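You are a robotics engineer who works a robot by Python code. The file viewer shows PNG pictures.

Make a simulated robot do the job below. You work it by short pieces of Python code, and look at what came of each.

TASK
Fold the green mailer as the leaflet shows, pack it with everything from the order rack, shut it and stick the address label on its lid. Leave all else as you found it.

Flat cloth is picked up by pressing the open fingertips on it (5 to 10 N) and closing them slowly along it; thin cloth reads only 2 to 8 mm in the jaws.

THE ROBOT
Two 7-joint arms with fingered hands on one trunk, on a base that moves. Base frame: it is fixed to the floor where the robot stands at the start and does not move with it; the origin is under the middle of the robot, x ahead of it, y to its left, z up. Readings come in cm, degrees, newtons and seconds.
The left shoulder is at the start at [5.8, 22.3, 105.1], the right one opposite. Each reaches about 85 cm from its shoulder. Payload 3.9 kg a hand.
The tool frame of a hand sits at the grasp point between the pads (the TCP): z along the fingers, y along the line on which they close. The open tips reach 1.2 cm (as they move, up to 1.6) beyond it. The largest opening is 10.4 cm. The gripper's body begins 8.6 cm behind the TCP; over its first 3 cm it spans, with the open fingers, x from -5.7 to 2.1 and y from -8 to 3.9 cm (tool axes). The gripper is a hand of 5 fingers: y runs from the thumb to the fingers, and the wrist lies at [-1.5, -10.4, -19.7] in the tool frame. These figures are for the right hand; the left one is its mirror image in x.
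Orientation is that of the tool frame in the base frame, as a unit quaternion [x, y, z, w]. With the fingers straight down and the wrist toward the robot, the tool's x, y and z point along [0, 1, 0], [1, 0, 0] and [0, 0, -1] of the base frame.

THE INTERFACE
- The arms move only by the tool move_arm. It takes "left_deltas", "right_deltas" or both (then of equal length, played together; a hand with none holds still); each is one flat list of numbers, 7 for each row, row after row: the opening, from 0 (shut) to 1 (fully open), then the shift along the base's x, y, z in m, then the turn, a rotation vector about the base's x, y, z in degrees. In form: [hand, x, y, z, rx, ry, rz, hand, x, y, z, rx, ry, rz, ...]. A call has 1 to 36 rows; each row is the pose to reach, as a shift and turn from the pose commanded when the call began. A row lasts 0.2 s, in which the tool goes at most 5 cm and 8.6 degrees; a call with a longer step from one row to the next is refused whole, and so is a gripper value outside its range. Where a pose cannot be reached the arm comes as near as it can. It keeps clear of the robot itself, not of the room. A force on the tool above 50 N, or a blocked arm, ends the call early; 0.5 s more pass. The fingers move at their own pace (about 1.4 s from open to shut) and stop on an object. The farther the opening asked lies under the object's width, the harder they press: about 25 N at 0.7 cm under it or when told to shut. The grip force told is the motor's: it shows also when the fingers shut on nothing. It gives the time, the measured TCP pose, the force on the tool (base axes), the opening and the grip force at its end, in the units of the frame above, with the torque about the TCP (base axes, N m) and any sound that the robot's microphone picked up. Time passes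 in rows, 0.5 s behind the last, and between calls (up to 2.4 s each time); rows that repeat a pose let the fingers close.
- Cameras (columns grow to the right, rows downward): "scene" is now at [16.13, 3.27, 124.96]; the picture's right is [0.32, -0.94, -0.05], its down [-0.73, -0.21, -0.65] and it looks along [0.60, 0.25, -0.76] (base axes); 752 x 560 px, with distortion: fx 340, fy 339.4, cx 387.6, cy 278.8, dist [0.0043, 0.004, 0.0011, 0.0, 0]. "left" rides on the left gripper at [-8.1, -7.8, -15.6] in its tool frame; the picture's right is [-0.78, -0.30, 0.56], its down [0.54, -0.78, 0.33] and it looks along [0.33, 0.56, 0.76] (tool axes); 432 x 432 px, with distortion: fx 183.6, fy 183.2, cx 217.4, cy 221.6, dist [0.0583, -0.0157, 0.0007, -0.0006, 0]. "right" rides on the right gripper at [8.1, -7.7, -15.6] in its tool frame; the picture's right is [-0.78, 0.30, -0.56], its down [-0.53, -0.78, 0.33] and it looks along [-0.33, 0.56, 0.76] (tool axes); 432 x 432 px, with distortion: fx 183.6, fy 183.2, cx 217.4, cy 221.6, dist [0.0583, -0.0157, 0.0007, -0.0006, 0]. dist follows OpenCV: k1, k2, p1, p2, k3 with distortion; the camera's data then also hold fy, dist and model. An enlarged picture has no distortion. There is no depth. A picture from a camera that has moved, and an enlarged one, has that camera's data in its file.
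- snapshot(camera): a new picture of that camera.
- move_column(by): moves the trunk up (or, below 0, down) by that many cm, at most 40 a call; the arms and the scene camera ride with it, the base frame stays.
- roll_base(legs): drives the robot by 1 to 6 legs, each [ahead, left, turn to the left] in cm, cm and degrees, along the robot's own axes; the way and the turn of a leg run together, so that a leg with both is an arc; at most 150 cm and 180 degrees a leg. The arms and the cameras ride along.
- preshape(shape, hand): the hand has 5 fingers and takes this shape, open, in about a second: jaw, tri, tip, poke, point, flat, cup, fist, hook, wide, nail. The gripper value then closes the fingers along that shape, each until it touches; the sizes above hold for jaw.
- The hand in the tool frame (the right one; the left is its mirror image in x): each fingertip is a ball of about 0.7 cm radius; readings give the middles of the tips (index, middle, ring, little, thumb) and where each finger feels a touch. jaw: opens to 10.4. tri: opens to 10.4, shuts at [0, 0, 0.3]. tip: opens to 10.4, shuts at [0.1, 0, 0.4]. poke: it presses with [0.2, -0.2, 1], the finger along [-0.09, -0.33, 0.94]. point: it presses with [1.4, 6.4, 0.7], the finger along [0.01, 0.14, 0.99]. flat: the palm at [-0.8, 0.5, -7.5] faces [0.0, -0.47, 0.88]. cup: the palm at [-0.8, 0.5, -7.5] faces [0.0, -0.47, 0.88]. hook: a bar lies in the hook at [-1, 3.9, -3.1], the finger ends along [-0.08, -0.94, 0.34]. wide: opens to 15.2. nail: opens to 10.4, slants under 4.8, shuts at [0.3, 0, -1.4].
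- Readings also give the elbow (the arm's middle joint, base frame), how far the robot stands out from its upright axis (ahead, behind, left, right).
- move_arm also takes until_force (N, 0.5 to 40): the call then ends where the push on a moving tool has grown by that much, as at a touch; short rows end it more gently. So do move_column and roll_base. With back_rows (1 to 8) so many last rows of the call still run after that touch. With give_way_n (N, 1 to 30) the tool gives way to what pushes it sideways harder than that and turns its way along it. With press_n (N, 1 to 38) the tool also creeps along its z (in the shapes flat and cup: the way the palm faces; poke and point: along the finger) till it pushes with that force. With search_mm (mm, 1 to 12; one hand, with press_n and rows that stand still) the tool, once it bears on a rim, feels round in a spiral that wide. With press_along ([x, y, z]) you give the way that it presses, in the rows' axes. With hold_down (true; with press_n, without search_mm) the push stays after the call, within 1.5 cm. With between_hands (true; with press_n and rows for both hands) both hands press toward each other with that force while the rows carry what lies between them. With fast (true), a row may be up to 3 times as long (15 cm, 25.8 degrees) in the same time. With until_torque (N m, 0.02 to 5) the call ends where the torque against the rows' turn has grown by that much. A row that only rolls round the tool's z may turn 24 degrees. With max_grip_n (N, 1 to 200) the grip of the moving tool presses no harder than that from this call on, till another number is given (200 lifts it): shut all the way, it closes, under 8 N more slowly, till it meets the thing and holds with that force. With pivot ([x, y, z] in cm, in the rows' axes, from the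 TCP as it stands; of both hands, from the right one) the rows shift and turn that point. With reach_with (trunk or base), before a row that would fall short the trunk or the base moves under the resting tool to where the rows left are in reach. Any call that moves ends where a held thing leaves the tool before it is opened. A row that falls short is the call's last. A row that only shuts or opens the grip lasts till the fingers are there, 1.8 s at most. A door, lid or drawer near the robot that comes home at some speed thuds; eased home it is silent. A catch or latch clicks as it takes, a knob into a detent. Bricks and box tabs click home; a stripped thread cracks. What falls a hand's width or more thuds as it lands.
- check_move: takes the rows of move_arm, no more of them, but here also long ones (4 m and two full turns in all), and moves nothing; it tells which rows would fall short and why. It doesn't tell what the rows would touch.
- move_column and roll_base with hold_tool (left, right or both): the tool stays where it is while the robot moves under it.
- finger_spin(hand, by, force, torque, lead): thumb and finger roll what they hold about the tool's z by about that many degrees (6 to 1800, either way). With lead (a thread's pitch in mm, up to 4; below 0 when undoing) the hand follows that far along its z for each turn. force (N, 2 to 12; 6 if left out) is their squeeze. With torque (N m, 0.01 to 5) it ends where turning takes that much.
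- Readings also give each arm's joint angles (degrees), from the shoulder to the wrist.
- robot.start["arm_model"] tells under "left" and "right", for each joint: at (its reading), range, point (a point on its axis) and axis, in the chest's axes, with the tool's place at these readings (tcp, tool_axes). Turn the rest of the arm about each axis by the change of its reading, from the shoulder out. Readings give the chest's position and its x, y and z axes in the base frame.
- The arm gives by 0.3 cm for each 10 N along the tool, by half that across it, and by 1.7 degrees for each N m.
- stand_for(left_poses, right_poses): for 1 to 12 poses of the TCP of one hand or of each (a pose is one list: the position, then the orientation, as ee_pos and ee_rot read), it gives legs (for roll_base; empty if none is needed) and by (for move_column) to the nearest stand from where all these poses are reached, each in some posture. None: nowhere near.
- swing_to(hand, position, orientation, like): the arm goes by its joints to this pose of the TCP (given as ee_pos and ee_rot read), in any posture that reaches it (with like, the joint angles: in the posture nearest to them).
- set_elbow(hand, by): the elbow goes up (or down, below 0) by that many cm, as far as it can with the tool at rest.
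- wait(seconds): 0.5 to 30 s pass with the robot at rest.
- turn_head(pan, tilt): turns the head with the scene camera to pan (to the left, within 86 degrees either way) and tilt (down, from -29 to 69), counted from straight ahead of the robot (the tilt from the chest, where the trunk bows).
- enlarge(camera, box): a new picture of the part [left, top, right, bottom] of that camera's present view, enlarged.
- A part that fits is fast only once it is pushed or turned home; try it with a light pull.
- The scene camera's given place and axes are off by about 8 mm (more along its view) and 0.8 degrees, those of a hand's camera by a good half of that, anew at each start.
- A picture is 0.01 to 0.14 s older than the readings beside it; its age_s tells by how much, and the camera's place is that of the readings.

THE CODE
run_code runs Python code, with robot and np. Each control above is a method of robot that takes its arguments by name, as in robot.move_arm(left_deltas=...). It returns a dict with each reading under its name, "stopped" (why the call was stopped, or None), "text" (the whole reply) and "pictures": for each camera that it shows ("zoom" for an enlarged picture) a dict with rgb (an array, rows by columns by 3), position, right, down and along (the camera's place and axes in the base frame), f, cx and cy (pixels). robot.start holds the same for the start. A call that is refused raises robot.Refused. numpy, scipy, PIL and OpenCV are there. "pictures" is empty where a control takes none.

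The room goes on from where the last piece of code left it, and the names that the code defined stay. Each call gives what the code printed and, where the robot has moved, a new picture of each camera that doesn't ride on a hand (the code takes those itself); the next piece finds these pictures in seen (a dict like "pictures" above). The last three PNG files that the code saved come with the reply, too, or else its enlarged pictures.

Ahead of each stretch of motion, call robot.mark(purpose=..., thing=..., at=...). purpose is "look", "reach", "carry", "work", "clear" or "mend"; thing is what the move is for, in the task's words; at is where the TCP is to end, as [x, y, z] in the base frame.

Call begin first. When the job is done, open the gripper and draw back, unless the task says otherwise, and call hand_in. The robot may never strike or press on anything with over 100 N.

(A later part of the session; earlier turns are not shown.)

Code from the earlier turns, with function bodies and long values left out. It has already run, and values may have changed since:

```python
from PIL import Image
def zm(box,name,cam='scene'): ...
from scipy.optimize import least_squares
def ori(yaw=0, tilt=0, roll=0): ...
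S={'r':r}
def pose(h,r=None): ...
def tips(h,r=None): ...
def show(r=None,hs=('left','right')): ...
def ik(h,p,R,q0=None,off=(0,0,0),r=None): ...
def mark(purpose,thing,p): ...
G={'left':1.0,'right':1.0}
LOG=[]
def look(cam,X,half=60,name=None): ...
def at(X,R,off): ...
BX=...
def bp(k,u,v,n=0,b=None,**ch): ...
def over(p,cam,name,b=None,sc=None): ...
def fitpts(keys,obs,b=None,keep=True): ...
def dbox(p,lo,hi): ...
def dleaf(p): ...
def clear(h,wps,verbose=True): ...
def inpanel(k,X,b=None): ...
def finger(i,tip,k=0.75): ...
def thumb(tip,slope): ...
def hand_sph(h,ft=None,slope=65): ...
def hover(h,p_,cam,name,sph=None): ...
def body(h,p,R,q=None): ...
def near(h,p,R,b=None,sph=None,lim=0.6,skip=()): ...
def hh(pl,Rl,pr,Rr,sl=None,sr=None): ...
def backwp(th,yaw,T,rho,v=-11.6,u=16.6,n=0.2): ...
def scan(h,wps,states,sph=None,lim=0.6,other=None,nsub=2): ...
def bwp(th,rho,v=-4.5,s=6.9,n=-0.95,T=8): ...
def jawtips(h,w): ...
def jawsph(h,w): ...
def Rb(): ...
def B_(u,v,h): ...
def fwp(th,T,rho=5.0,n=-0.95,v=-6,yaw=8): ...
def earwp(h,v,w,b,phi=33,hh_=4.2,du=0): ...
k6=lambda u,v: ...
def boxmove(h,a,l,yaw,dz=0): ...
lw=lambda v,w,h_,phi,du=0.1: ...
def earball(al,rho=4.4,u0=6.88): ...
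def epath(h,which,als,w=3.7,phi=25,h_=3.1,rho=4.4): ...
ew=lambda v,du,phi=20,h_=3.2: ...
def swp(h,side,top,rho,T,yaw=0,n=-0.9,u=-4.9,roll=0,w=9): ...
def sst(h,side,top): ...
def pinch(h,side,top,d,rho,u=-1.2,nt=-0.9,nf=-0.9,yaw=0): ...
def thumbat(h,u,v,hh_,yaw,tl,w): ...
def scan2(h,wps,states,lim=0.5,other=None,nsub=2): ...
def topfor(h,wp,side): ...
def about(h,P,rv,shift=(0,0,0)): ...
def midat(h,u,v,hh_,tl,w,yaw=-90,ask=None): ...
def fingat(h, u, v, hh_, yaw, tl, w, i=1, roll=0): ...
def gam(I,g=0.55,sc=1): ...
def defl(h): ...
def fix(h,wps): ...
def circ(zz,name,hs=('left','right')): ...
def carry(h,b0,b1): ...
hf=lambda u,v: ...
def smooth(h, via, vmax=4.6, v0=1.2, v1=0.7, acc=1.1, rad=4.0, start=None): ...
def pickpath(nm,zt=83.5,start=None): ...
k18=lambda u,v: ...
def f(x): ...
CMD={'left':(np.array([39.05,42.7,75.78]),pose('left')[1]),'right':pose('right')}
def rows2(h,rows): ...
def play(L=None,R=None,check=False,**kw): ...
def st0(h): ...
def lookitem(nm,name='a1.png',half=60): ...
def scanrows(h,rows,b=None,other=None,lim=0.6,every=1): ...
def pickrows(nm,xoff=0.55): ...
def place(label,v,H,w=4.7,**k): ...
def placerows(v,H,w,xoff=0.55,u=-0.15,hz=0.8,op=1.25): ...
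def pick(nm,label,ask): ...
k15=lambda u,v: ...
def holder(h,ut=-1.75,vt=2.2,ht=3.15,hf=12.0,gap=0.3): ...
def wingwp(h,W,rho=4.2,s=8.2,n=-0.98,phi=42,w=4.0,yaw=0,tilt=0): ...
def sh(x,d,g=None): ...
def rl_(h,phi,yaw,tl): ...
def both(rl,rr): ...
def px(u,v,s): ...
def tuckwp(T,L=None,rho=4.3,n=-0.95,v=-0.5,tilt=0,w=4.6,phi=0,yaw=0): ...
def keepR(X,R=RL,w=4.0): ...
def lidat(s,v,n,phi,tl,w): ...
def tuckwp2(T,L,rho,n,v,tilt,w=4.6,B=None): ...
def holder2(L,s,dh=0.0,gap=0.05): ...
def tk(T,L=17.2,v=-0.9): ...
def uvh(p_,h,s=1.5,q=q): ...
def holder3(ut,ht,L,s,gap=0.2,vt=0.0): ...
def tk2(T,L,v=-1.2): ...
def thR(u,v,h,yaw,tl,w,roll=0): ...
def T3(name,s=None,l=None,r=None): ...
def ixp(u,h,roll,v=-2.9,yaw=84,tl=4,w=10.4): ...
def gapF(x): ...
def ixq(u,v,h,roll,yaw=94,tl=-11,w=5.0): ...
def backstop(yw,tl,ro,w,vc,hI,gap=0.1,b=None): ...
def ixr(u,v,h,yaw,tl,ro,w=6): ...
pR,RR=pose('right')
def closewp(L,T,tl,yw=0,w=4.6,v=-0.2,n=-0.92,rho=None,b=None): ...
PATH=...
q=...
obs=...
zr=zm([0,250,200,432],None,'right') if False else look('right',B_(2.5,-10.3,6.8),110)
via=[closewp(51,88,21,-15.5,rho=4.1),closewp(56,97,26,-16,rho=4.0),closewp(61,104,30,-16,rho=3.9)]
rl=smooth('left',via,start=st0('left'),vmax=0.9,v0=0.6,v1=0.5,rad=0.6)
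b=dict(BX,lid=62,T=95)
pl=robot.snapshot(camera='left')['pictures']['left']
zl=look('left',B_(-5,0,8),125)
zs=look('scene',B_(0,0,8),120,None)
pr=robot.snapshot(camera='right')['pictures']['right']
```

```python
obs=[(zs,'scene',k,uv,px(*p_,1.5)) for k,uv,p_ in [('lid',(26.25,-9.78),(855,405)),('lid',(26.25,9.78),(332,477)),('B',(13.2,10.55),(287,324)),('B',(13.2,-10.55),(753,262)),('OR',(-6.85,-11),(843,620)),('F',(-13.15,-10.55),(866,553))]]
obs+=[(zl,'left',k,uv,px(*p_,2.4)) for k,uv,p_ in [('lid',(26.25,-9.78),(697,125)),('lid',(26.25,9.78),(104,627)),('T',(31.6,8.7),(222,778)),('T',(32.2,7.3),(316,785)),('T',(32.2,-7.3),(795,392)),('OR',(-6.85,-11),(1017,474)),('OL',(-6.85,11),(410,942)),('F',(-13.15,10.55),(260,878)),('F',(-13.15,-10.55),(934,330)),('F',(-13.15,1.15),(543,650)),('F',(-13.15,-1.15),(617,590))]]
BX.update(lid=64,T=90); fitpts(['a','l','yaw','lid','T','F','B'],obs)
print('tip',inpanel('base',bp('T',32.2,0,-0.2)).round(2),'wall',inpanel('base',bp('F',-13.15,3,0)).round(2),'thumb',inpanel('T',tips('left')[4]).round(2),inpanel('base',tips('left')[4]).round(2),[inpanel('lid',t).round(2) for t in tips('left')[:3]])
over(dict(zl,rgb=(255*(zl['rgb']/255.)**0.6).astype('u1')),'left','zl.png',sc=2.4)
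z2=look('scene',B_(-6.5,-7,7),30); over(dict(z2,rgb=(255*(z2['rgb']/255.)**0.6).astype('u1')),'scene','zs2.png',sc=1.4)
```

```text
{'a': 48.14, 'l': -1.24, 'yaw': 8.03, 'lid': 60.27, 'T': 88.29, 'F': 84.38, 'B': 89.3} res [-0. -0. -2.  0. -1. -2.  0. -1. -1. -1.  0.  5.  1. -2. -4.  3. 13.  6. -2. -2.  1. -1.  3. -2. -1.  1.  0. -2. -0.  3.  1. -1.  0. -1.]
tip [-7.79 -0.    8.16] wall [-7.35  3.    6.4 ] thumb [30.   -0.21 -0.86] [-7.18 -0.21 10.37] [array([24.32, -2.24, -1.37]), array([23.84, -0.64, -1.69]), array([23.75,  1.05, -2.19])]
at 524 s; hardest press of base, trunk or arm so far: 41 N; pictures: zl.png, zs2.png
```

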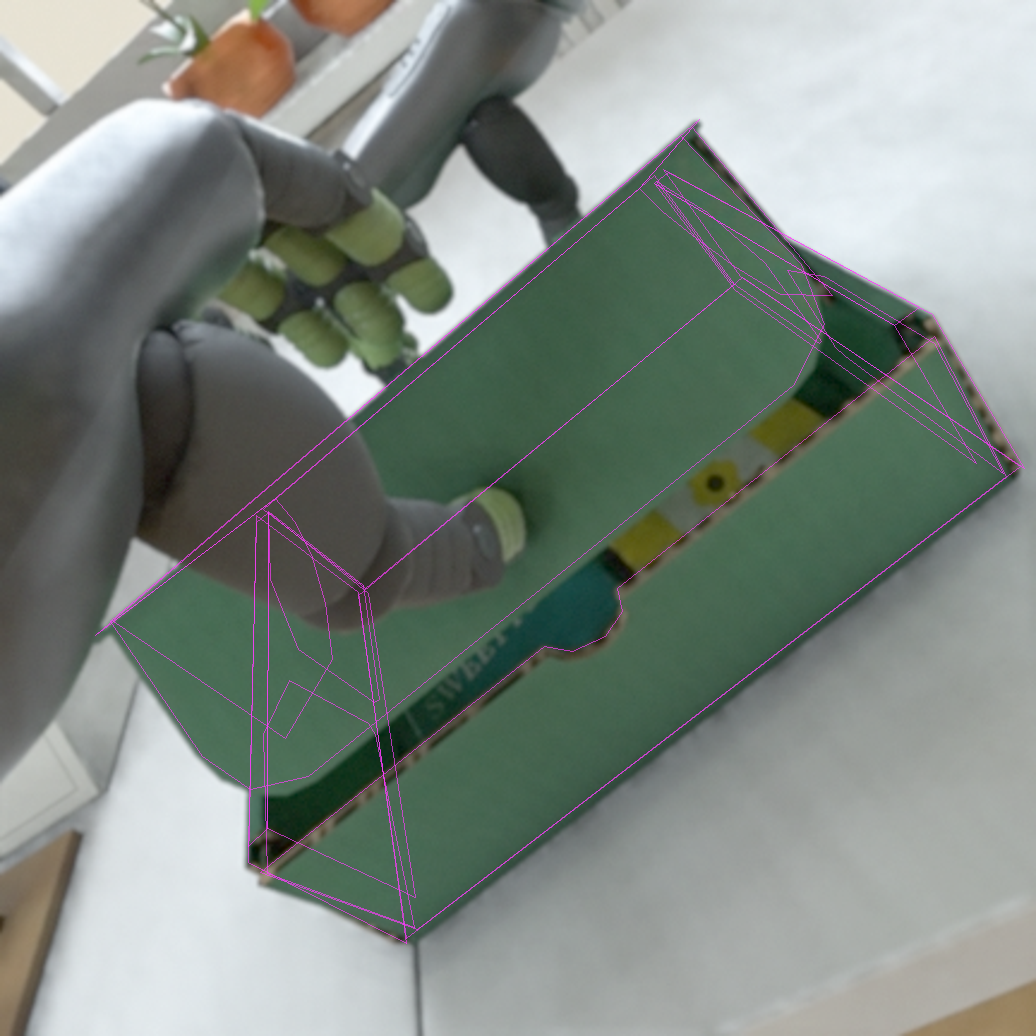

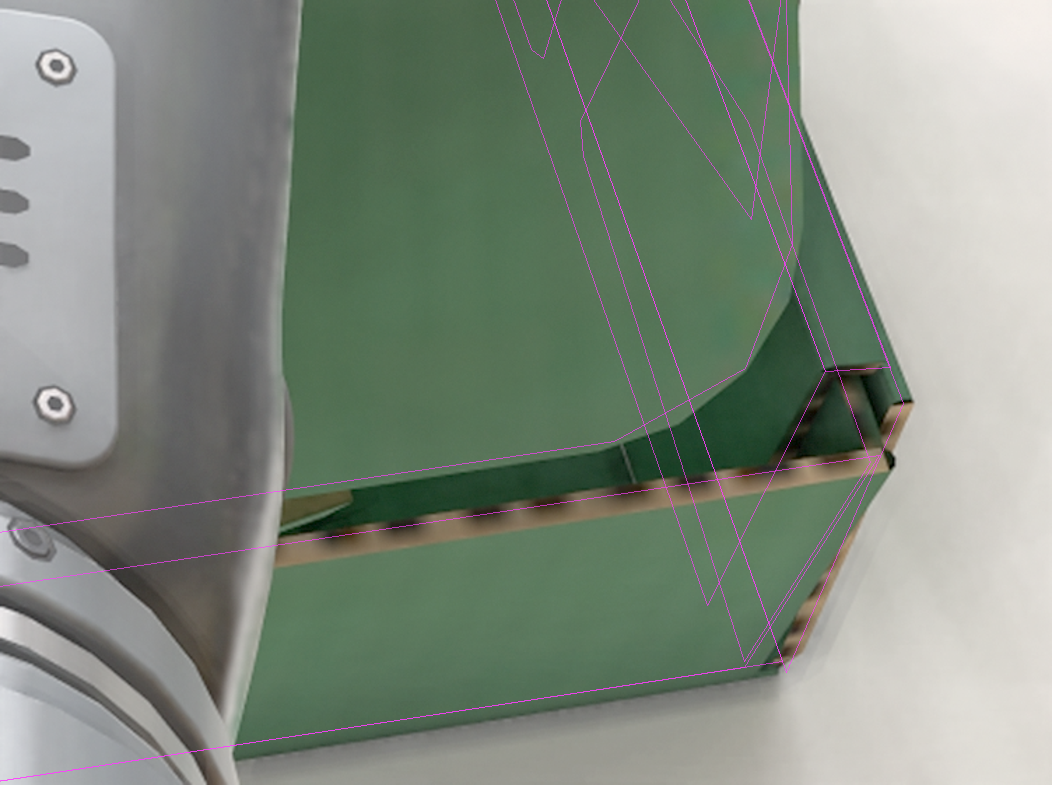

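```python
def LT(u,h):
    s=least_squares(lambda x:inpanel('base',bp('T',32.2,0,-0.2,lid=x[0],T=x[1]))[[0,2]]-[u,h],[62,98]); return s.x
pL,RL=pose('left'); th=np.array(S['r']['left_fingertips'][4]); c0=CMD['left'][0]-pL; print(c0)
def thumbto(u,h,tl,extra=0.12,rho=None):
    L,T=LT(u,h); rho=rho or 3.75-0.72*np.radians(L+T-tl-(60.27+88.29-29.7)); R=Rb()*ori(-16,tl); p=at(bp('T',26.25+rho,-0.21,-0.86,lid=L,T=T),R,th)
    print((u,h),round(L,1),round(T,1),round(rho,2),near('left',p,R,dict(BX,lid=L,T=T),hand_sph('left'),0.8))
    return (p+c0+Rb().apply([extra,0,0]),R,G['left'])
via=[thumbto(-7.25,7.8,32,0.06),thumbto(-6.65,7.4,35)]
rl=smooth('left',via,start=st0('left'),vmax=0.6,v0=0.45,v1=0.4,rad=0.3)
mark('work','tuck flap (inside the front wall)',via[-1][0])
r=play(rl,None,until_force=9); show()
b=dict(BX,lid=LT(-6.65,7.4)[0],T=LT(-6.65,7.4)[1])
zl=look('left',B_(-5,0,8),125); over(dict(zl,rgb=(255*(zl['rgb']/255.)**0.6).astype('u1')),'left','zl.png',b,sc=2.4)
zs=look('scene',B_(0,0,8),120,None); over(zs,'scene','zs.png',b,sc=1.5)
z2=look('scene',B_(-6.5,-7,7),30); over(dict(z2,rgb=(255*(z2['rgb']/255.)**0.6).astype('u1')),'scene','zs2.png',b,sc=1.4)
```

```text
[ 0.42  0.02 -0.08]
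(-7.25, 7.8) 60.4 94.4 3.7 thumbtip/T:-0.0out indextip/lid:0.6out thumb/T:0.7out
(-6.65, 7.4) 60.9 100.8 3.65 thumbtip/T:-0.0out indextip/lid:0.7out thumb/T:0.7out
t=524.8 stopped=None
 left: p [44.32 -2.6  85.51] ytr [-7.81 34.59 -0.7 ] F [-3.71  0.17  2.5 ] w 4.56 g 0.0 q [72.3, 2.5, -119.3, 109.9, -6.0, -101.3, 115.6] el [ 36.2   27.39 107.13]
   left_touch : [None, None, None, None, [0.53, -3.07, 1.04]]
   right_touch : [[1.3, 3.78, 0.03], None, None, None, [0.89, -4.41, -2.75]]
   left joints allow a turn about the tool's z of : [160.0, -30.0]
   hardest press of base, trunk or arm so far : 41 N
  off left [-0.41  0.04  0.08]
t=524.8 stopped=None
 left: p [44.32 -2.6  85.51] ytr [-7.81 34.59 -0.7 ] F [-3.71  0.17  2.5 ] w 4.56 g 0.0 q [72.3, 2.5, -119.3, 109.9, -6.0, -101.3, 115.6] el [ 36.2   27.39 107.13]
 right: p [56.27 -1.15 78.54] ytr [94.6  19.98  4.04] F [ 2.42 -0.62  0.8 ] w 6.02 g 0.0 q [64.1, 21.3, -81.9, 43.4, 135.2, -67.1, -95.4] el [ 33.61 -26.7  104.23]
   left_touch : [None, None, None, None, [0.53, -3.07, 1.04]]
   right_touch : [[1.3, 3.78, 0.03], None, None, None, [0.89, -4.41, -2.75]]
   left joints allow a turn about the tool's z of : [160.0, -30.0]
   hardest press of base, trunk or arm so far : 41 N
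at 525 s; hardest press of base, trunk or arm so far: 41 N; pictures: scene, zl.png, zs.png, zs2.png
```

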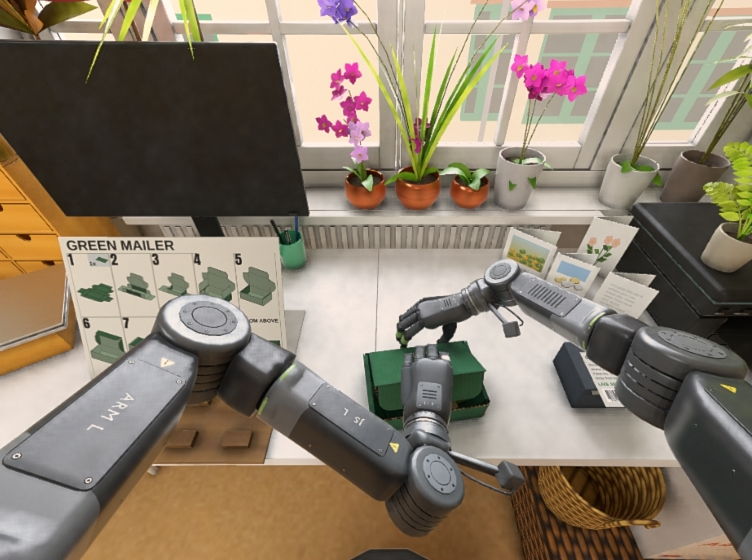

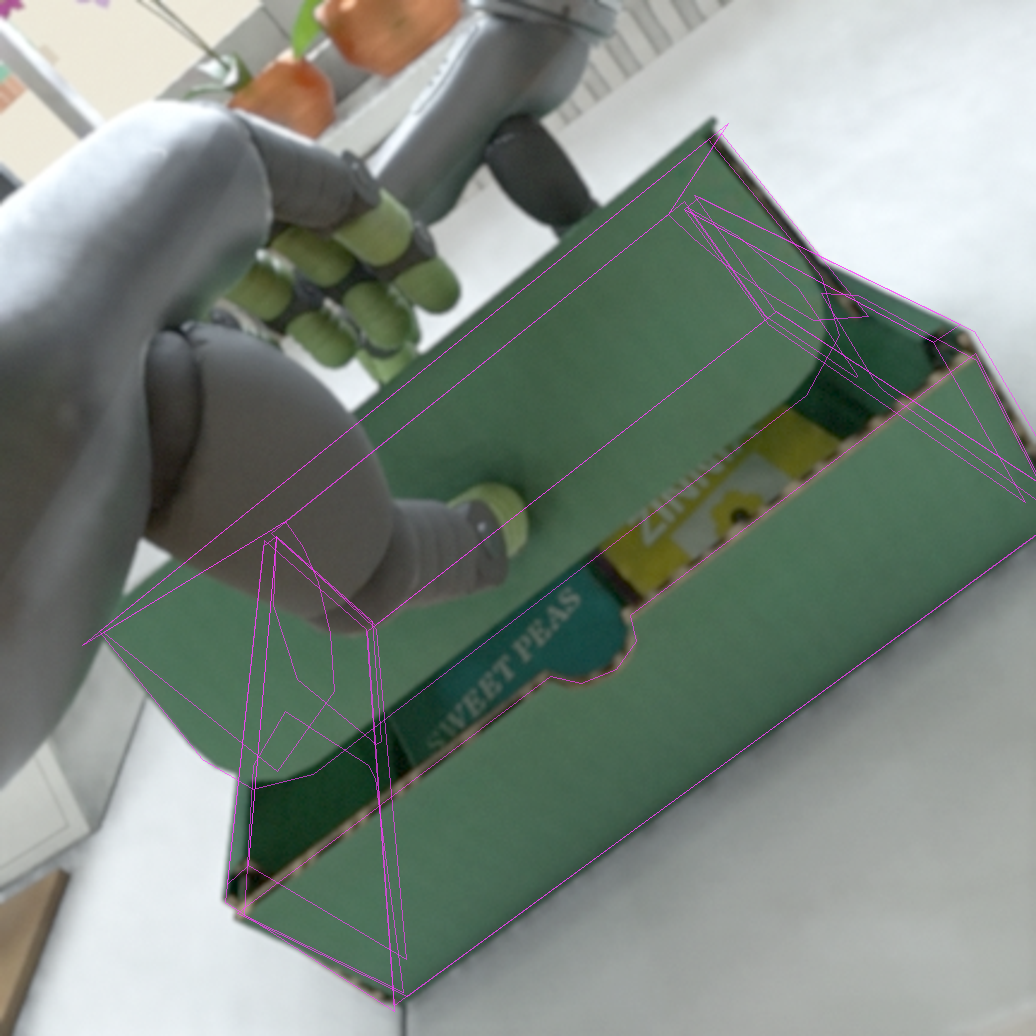

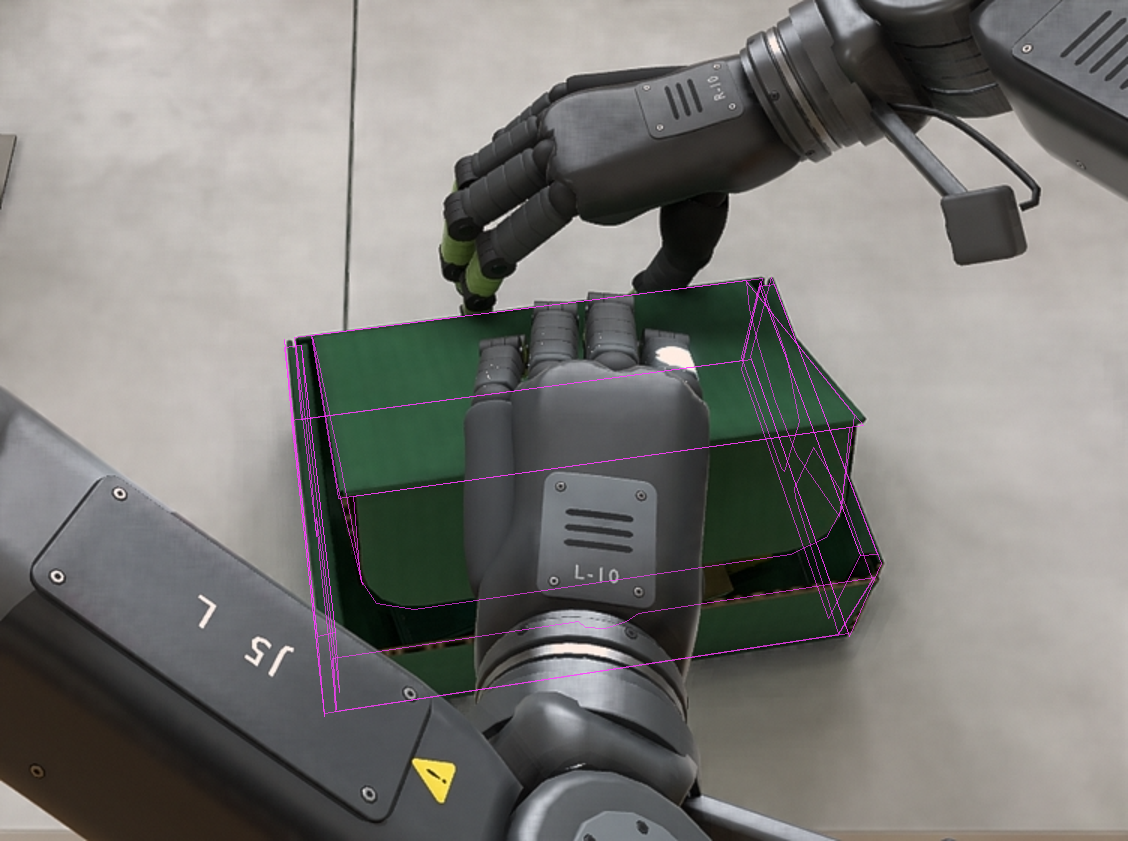

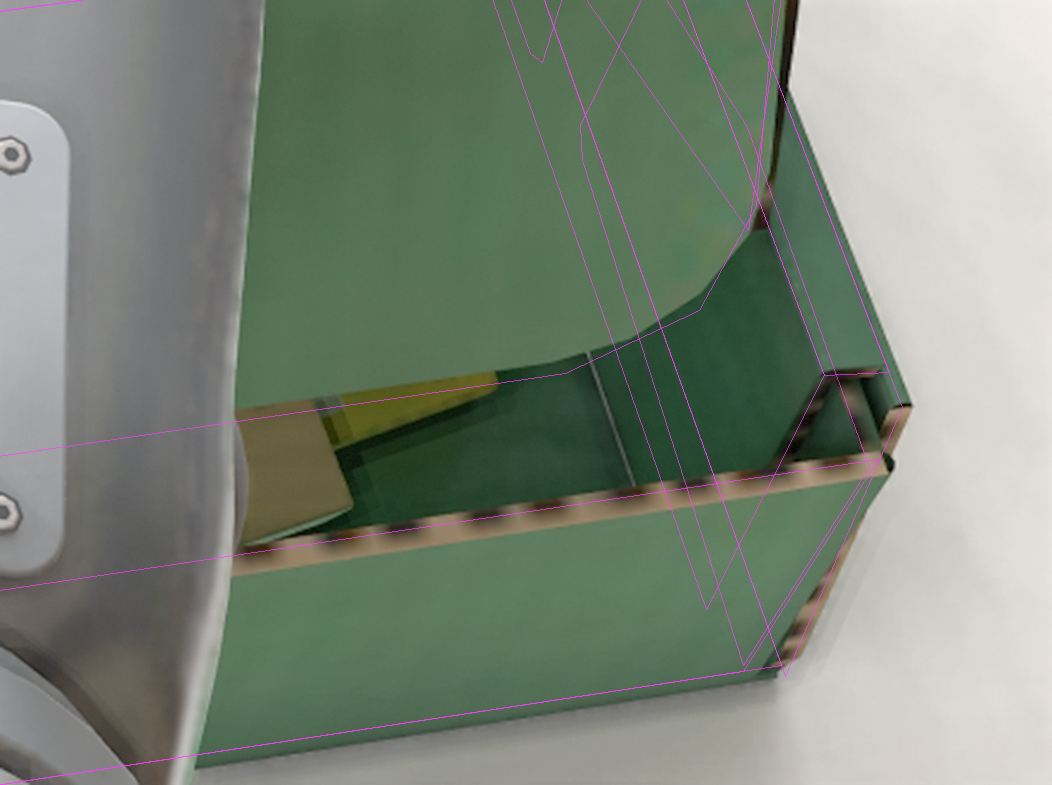

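```python
c0=CMD['left'][0]-pose('left')[0]; th=np.array(S['r']['left_fingertips'][4])
print(inpanel('T',tips('left')[4],dict(BX,lid=60.2,T=102)).round(2))
via=[thumbto(-6.72,6.3,37,-0.05),thumbto(-6.9,4.95,39,-0.1)]
rl=smooth('left',via,start=st0('left'),vmax=0.7,v0=0.5,v1=0.5,rad=0.3)
mark('work','tuck flap (inside the front wall)',via[-1][0])
r=play(rl,None,until_force=6); show()
b=dict(BX,lid=LT(-6.9,4.95)[0],T=LT(-6.9,4.95)[1])
zl=look('left',B_(-5,0,8),125); over(dict(zl,rgb=(255*(zl['rgb']/255.)**0.6).astype('u1')),'left','zl.png',b,sc=2.4)
zs=look('scene',B_(0,0,8),120,None); over(dict(zs,rgb=(255*(zs['rgb']/255.)**0.7).astype('u1')),'scene','zs.png',b,sc=1.5)
print(inpanel('base',tips('left')[4]).round(2),[inpanel('lid',t,b).round(2) for t in tips('left')[:3]])
```

```text
[29.94 -0.2  -0.74]
(-6.72, 6.3) 65.6 100.4 3.62 thumbtip/T:-0.0out indextip/lid:0.6out thumb/T:0.7out
(-6.9, 4.95) 71.6 97.7 3.61 thumbtip/T:-0.0out indextip/lid:0.4out thumbtip/F:0.7in middletip/lid:0.7out thumb/T:0.7out
t=526.4 stopped=None
 left: p [43.46 -2.49 83.11] ytr [-7.94 38.75  0.05] F [-2.61  0.36  0.7 ] w 4.6 g 0.1 q [63.2, 3.7, -118.0, 106.2, -18.4, -102.1, 111.1] el [ 34.04  28.22 101.86]
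   left_touch : [None, None, None, None, [0.21, -2.91, 0.88]]
   right_touch : [[1.38, 3.82, -0.02], None, None, None, [0.87, -4.51, -2.79]]
   left joints allow a turn about the tool's z of : [120.0, -60.0]
   hardest press of base, trunk or arm so far : 41 N
  off left [-0.25  0.27 -0.04]
t=526.4 stopped=None
 left: p [43.46 -2.49 83.11] ytr [-7.94 38.75  0.05] F [-2.61  0.36  0.7 ] w 4.6 g 0.1 q [63.2, 3.7, -118.0, 106.2, -18.4, -102.1, 111.1] el [ 34.04  28.22 101.86]
 right: p [56.27 -1.14 78.52] ytr [94.6  19.98  4.04] F [ 1.44  0.62 -0.1 ] w 5.79 g 0.2 q [64.2, 21.4, -81.9, 43.8, 135.1, -67.0, -95.2] el [ 33.66 -26.74 104.29]
   left_touch : [None, None, None, None, [0.21, -2.91, 0.88]]
   right_touch : [[1.38, 3.82, -0.02], None, None, None, [0.87, -4.51, -2.79]]
   left joints allow a turn about the tool's z of : [120.0, -60.0]
   hardest press of base, trunk or arm so far : 41 N
[-7.07 -0.04  7.25] [array([23.49, -1.85, -1.21]), array([22.96, -0.25, -1.45]), array([22.83,  1.46, -1.88])]
at 526 s; hardest press of base, trunk or arm so far: 41 N; pictures: scene, zl.png, zs.png
```

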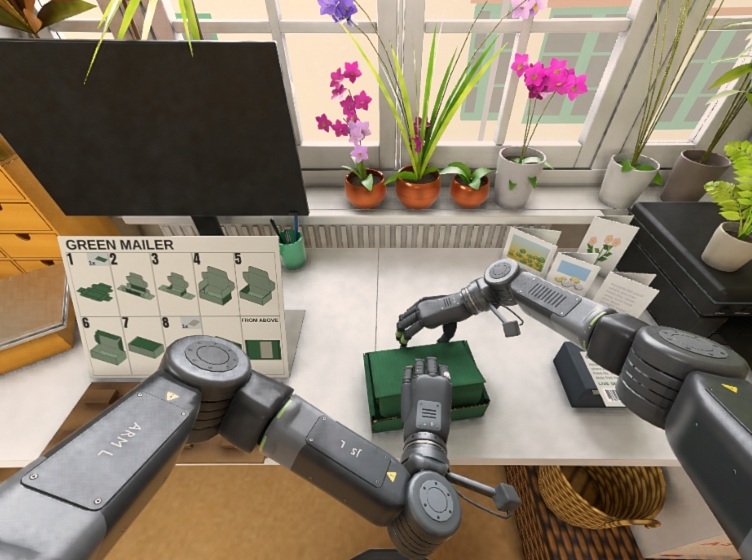

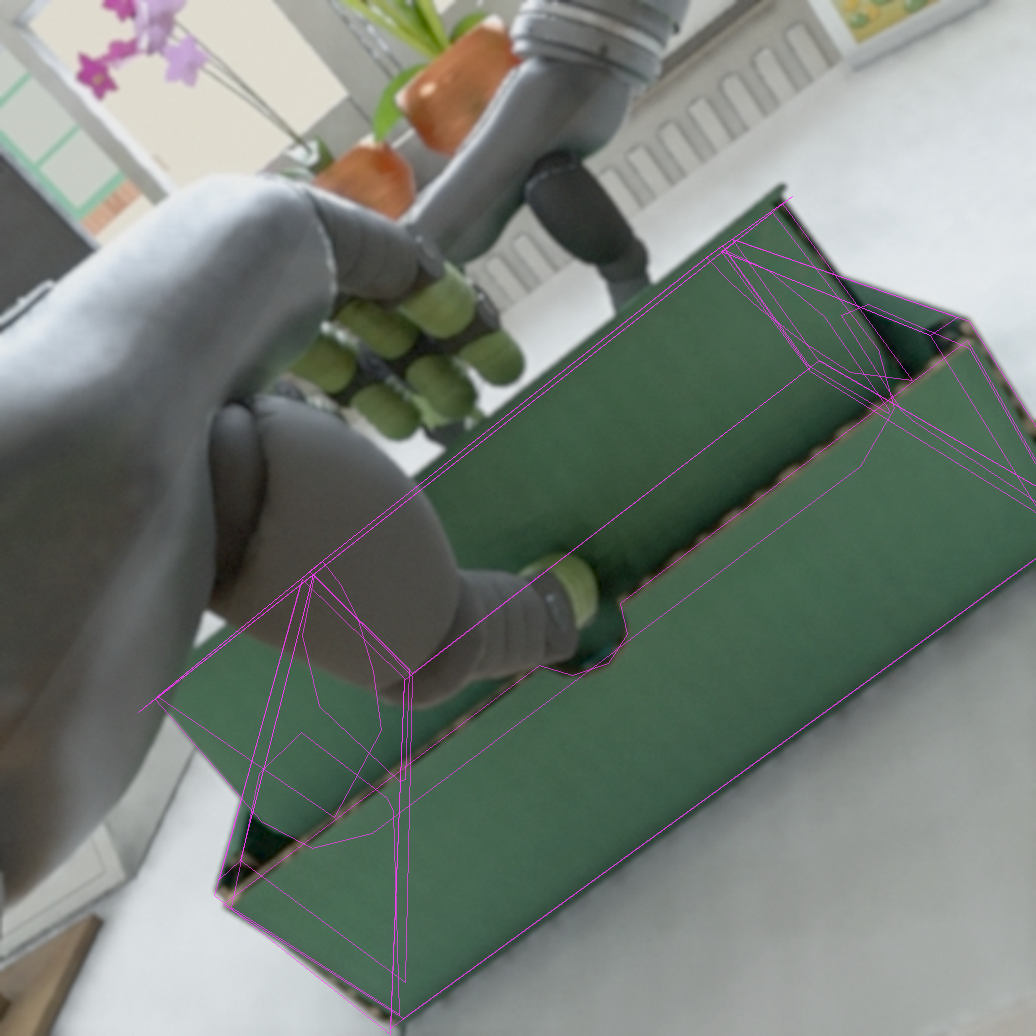

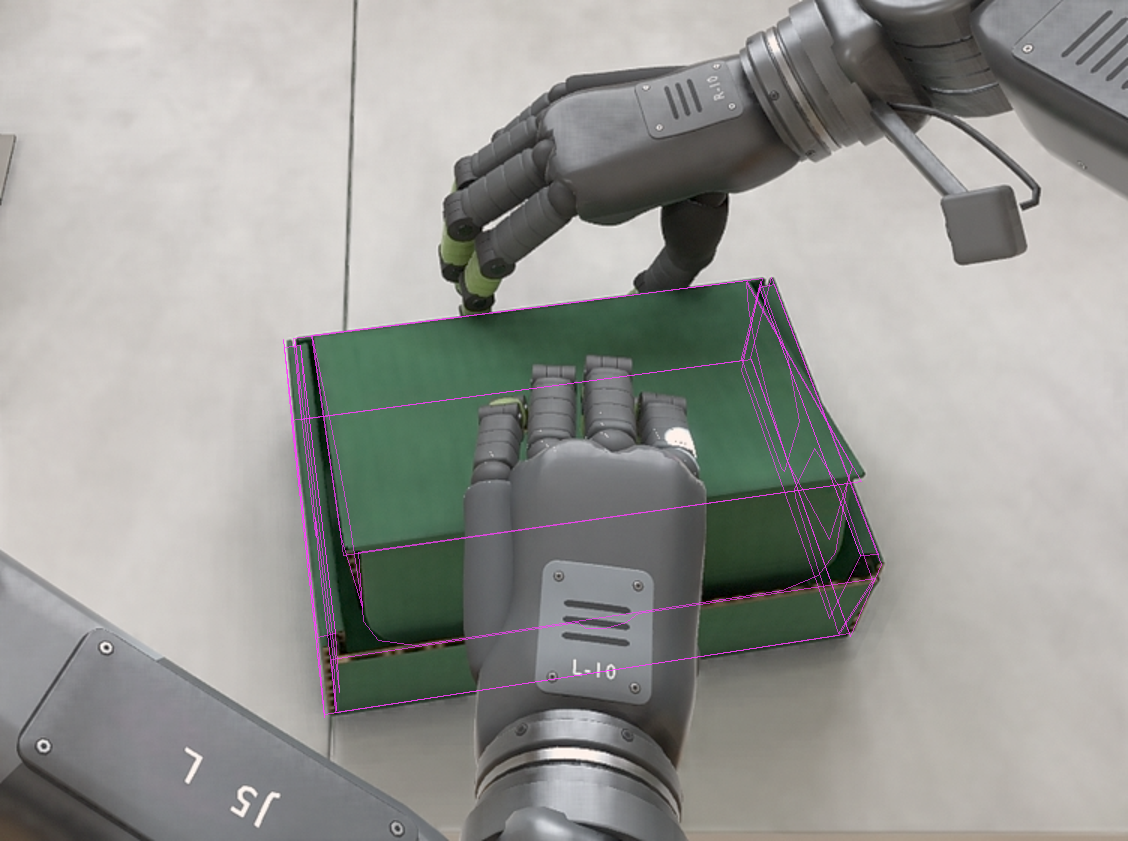

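```python
BX.update(lid=71,T=97)
def lidwp(L,s,tl,yw,v=-1.9,n=-0.92,w=4.6):
    R=Rb()*ori(yw,tl); return (at(bp('lid',13.2+s,v,n,lid=L),R,jawtips('left',w)[0]),R,w/15.2)
P4=[(72,10.3,35,-15),(75.5,10.25,28,-13),(80,10.15,20,-11),(85,10.05,13,-9),(90,10.0,9,-8),(94.5,10.0,8,-8)]
for x in P4:
    p,R,g=lidwp(*x); print(x,inpanel('base',p+R.apply(jawtips('left',4.6)[4])).round(1),near('left',p,R,dict(BX,lid=x[0],T=93),jawsph('left',4.6),0.8),hh(p,R,*pose('right'),jawsph('left',4.6),jawsph('right',6)))
via=[lidwp(*x) for x in P4]
rl=smooth('left',via,start=st0('left'),vmax=2.6,v0=1.6,v1=0.4,acc=0.5,rad=0.3); print(len(rl),[np.round(np.linalg.norm(b_[0]-a_[0]),2) for a_,b_ in zip([st0('left')]+rl,rl)])
mark('work','lid',via[-1][0])
r=play(rl,None,until_force=14); show()
b=dict(BX,lid=91,T=88)
zl=look('left',B_(-3,0,6),135); over(dict(zl,rgb=(255*(zl['rgb']/255.)**0.6).astype('u1')),'left','zl.png',b,sc=2.4)
zs=look('scene',B_(0,0,6),120,None); over(dict(zs,rgb=(255*(zs['rgb']/255.)**0.7).astype('u1')),'scene','zs.png',b,sc=1.5)
pr=robot.snapshot(camera='right')['pictures']['right']; over(pr,'right','r0.png',b,sc=2)
print([inpanel('base',t).round(2) for t in tips('left')])
```

```text
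(72, 10.3, 35, -15) [-7.4 -0.   7.3] thumbtip/T:-0.1out indextip/lid:0.0out middletip/lid:0.1out ringtip/lid:0.5out index/lid:0.6out thumb/T:0.6out thumbtip/F:0.7in middle/lid:0.8out (7.5, 'middle2', 'palm')
(75.5, 10.25, 28, -13) [-8.  -0.1  7.3] indextip/lid:0.0out middletip/lid:0.1out ringtip/lid:0.5out index/lid:0.6out middle/lid:0.7out thumbtip/T:0.7out thumbtip/F:0.8out (7.5, 'middle2', 'palm')
(80, 10.15, 20, -11) [-8.5 -0.2  7.3] indextip/lid:0.0out middletip/lid:0.0out ringtip/lid:0.5out index/lid:0.6out middle/lid:0.7out (7.5, 'middle1', 'palm')
(85, 10.05, 13, -9) [-8.9 -0.4  7.2] indextip/lid:0.0out middletip/lid:-0.0out ringtip/lid:0.4out index/lid:0.6out middle/lid:0.6out (7.3, 'middle1', 'palm')
(90, 10.0, 9, -8) [-9.  -0.5  6.7] indextip/lid:0.0out middletip/lid:-0.0out ringtip/lid:0.4out middle/lid:0.5out index/lid:0.6out (7.1, 'middle1', 'palm')
(94.5, 10.0, 8, -8) [-9.1 -0.5  6. ] indextip/lid:0.0out middletip/lid:-0.0out ringtip/lid:0.3out middle/lid:0.4out index/lid:0.5out (7.2, 'middle1', 'palm')
8 [np.float64(0.58), np.float64(0.35), np.float64(0.39), np.float64(0.39), np.float64(0.37), np.float64(0.51), np.float64(0.58), np.float64(0.34)]
t=528.8 stopped=stopped in row 8 (left hand): the force on the tool changed by as much as was asked; the commanded pose now lies on the row's line, as far along as the tool got
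 left: p [42.13 -3.   81.56] ytr [ 0.31  9.22 -0.3 ] F [0.44 0.08 3.3 ] w 4.58 g 0.0 q [57.8, 4.6, -95.8, 104.6, 9.3, -99.0, 97.8] el [ 32.88  28.59 100.09]
   left_touch : [None, [0.89, 2.78, 1.18], None, None, None]
   left joints allow a turn about the tool's z of : [90.0, -30.0]
   hardest press of base, trunk or arm so far : 41 N
   stopped in row 8 (left hand) : the force on the tool changed by as much as was asked; the commanded pose now lies on the row's line, as far along as the tool got
t=528.8 stopped=stopped in row 8 (left hand): the force on the tool changed by as much as was asked; the commanded pose now lies on the row's line, as far along as the tool got
 left: p [42.13 -3.   81.56] ytr [ 0.31  9.22 -0.3 ] F [0.44 0.08 3.3 ] w 4.58 g 0.0 q [57.8, 4.6, -95.8, 104.6, 9.3, -99.0, 97.8] el [ 32.88  28.59 100.09]
 right: p [56.25 -1.12 78.53] ytr [94.48 19.94  3.94] F [-0.08  0.44 -0.3 ] w 5.98 g 0.0 q [64.1, 21.5, -81.9, 43.9, 135.1, -66.9, -95.2] el [ 33.75 -26.7  104.29]
   left_touch : [None, [0.89, 2.78, 1.18], None, None, None]
   left joints allow a turn about the tool's z of : [90.0, -30.0]
   hardest press of base, trunk or arm so far : 41 N
   stopped in row 8 (left hand) : the force on the tool changed by as much as was asked; the commanded pose now lies on the row's line, as far along as the tool got
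[array([-3.4 , -2.02,  7.93]), array([-3.21, -0.18,  7.88]), array([-2.74,  1.47,  8.37]), array([-2.72,  2.93,  9.51]), array([-9.24, -0.44,  7.06])]
at 529 s; hardest press of base, trunk or arm so far: 41 N; pictures: scene, zl.png, zs.png, r0.png
```

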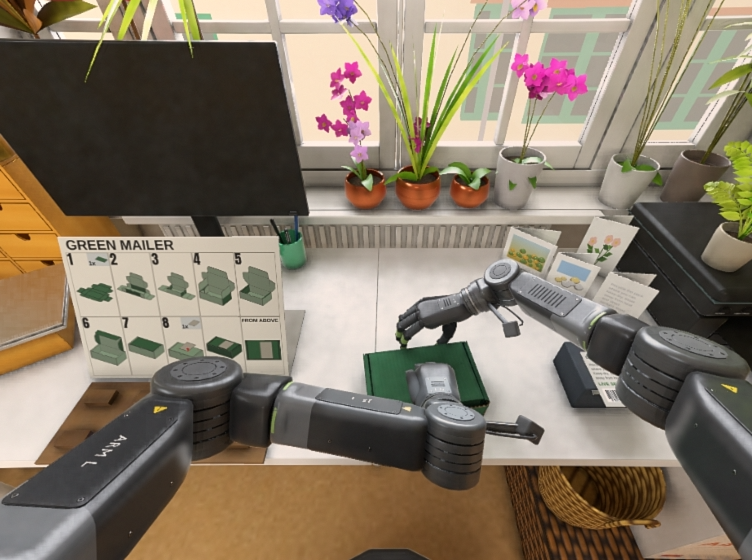

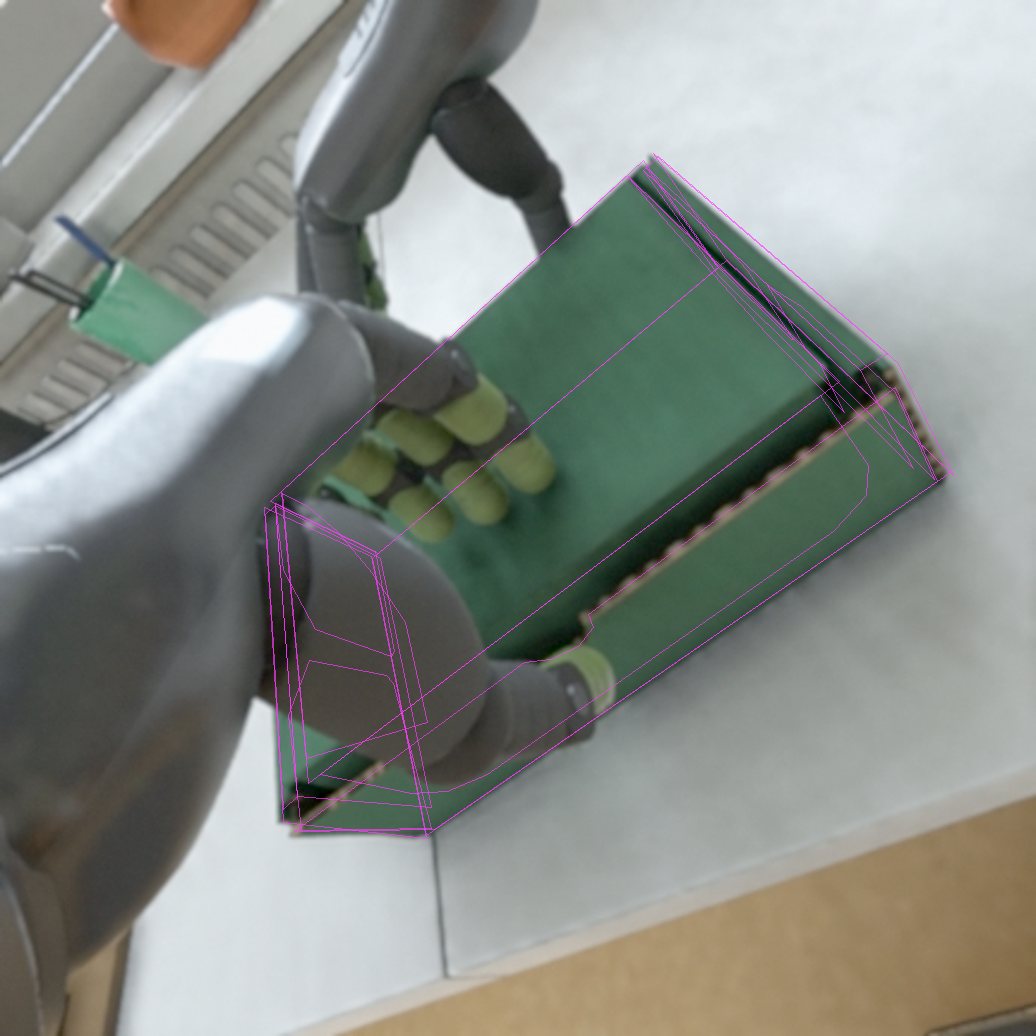

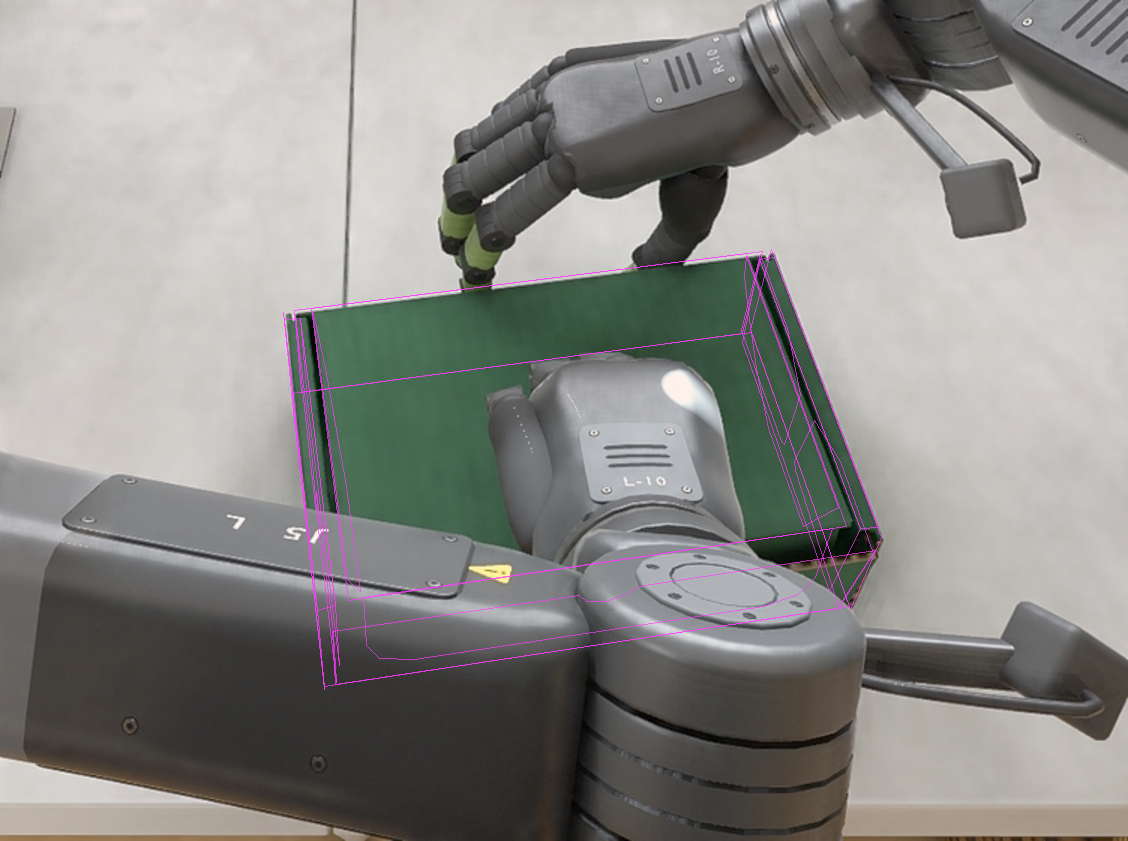

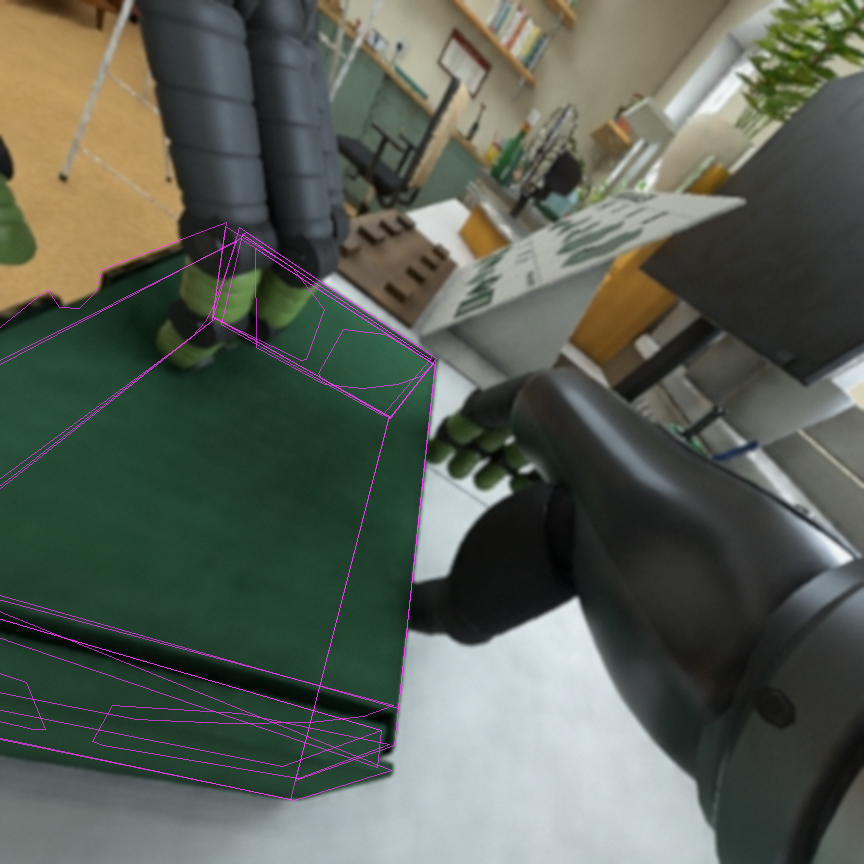

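```python
zl=look('left',B_(-4,-8,6.5),45); over(dict(zl,rgb=(255*(zl['rgb']/255.)**0.55).astype('u1')),'left','zl.png',dict(BX,lid=90.7,T=88),sc=2.2)
zr=look('right',B_(-4,0,6.5),110); Image.fromarray((255*(zr['rgb']/255.)**0.55).astype('u1')).resize((950,950),Image.BICUBIC).save('zr.png')
z2=look('scene',B_(-3,-8,7),34); over(dict(z2,rgb=(255*(z2['rgb']/255.)**0.6).astype('u1')),'scene','zs2.png',dict(BX,lid=90.7,T=88),sc=1.4)
print(LOG[-1]['text'][:1500])
```

```text
time_s: 528.8
left_ee_pos: [48.67, 43.25, 81.56]
left_ee_rot: [0.594, 0.801, 0.063, 0.05]
left_wrist_force: [0.4, 0.2, 3.3]
left_ft_torque: [0.11, -0.05, 0.04]
left_width: 4.58
left_grasp_force: 0.0
left_shape: wide
left_fingertips: [[-0.73, 2.9, 0.4], [1.12, 2.83, 0.43], [2.82, 3.15, -0.02], [4.26, 3.16, -1.18], [0.05, -3.17, 0.3]]
left_touch: [-, [0.89, 2.78, 1.18], -, -, -]
left_joint angles: [57.8, 4.6, -95.8, 104.6, 9.3, -99.0, 97.8]
left_elbow: [30.78, 70.88, 100.09]
right_ee_pos: [61.66, 49.09, 78.53]
right_ee_rot: [-0.186, 0.967, 0.164, -0.065]
right_wrist_force: [-0.2, 0.4, -0.3]
right_ft_torque: [0.01, -0.02, -0.02]
right_width: 5.98
right_grasp_force: 0.0
right_shape: wide
right_fingertips: [[0.6, 3.6, 0.39], [-1.09, 3.74, 0.36], [-2.75, 3.74, 0.05], [-4.33, 3.88, -1.16], [-0.02, -3.77, 0.32]]
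right_joint angles: [64.1, 21.5, -81.9, 43.9, 135.1, -66.9, -95.2]
right_elbow: [47.41, 18.14, 104.29]
left joints allow a turn about the tool's z of: [90.0, -30.0]
trunk travel left (down, up): [-30.1, 9.0]
robot x, y, heading: [9.88, 40.58, 16.4]
stands out: [60.9, 36.6, 28.8, 39.3]
chest position: [7.75, 40.0, 118.7]
chest axes: [[0.9582, 0.2843, -0.0324], [-0.2844, 0.9587, 0.0007], [0.0313, 0.0085, 0.9995]]
head pan, tilt: [0.1, 41.9]
hardest press of base, trunk or arm so far: 41 N
stopped in row 8 (left hand): the force on the tool changed by as much as was asked; the commanded pose now lies on the row's line, as far along as the tool got
at 529 s; hardest press of base, trunk or arm so far: 41 N; pictures: zl.png, zr.png, zs2.png
```

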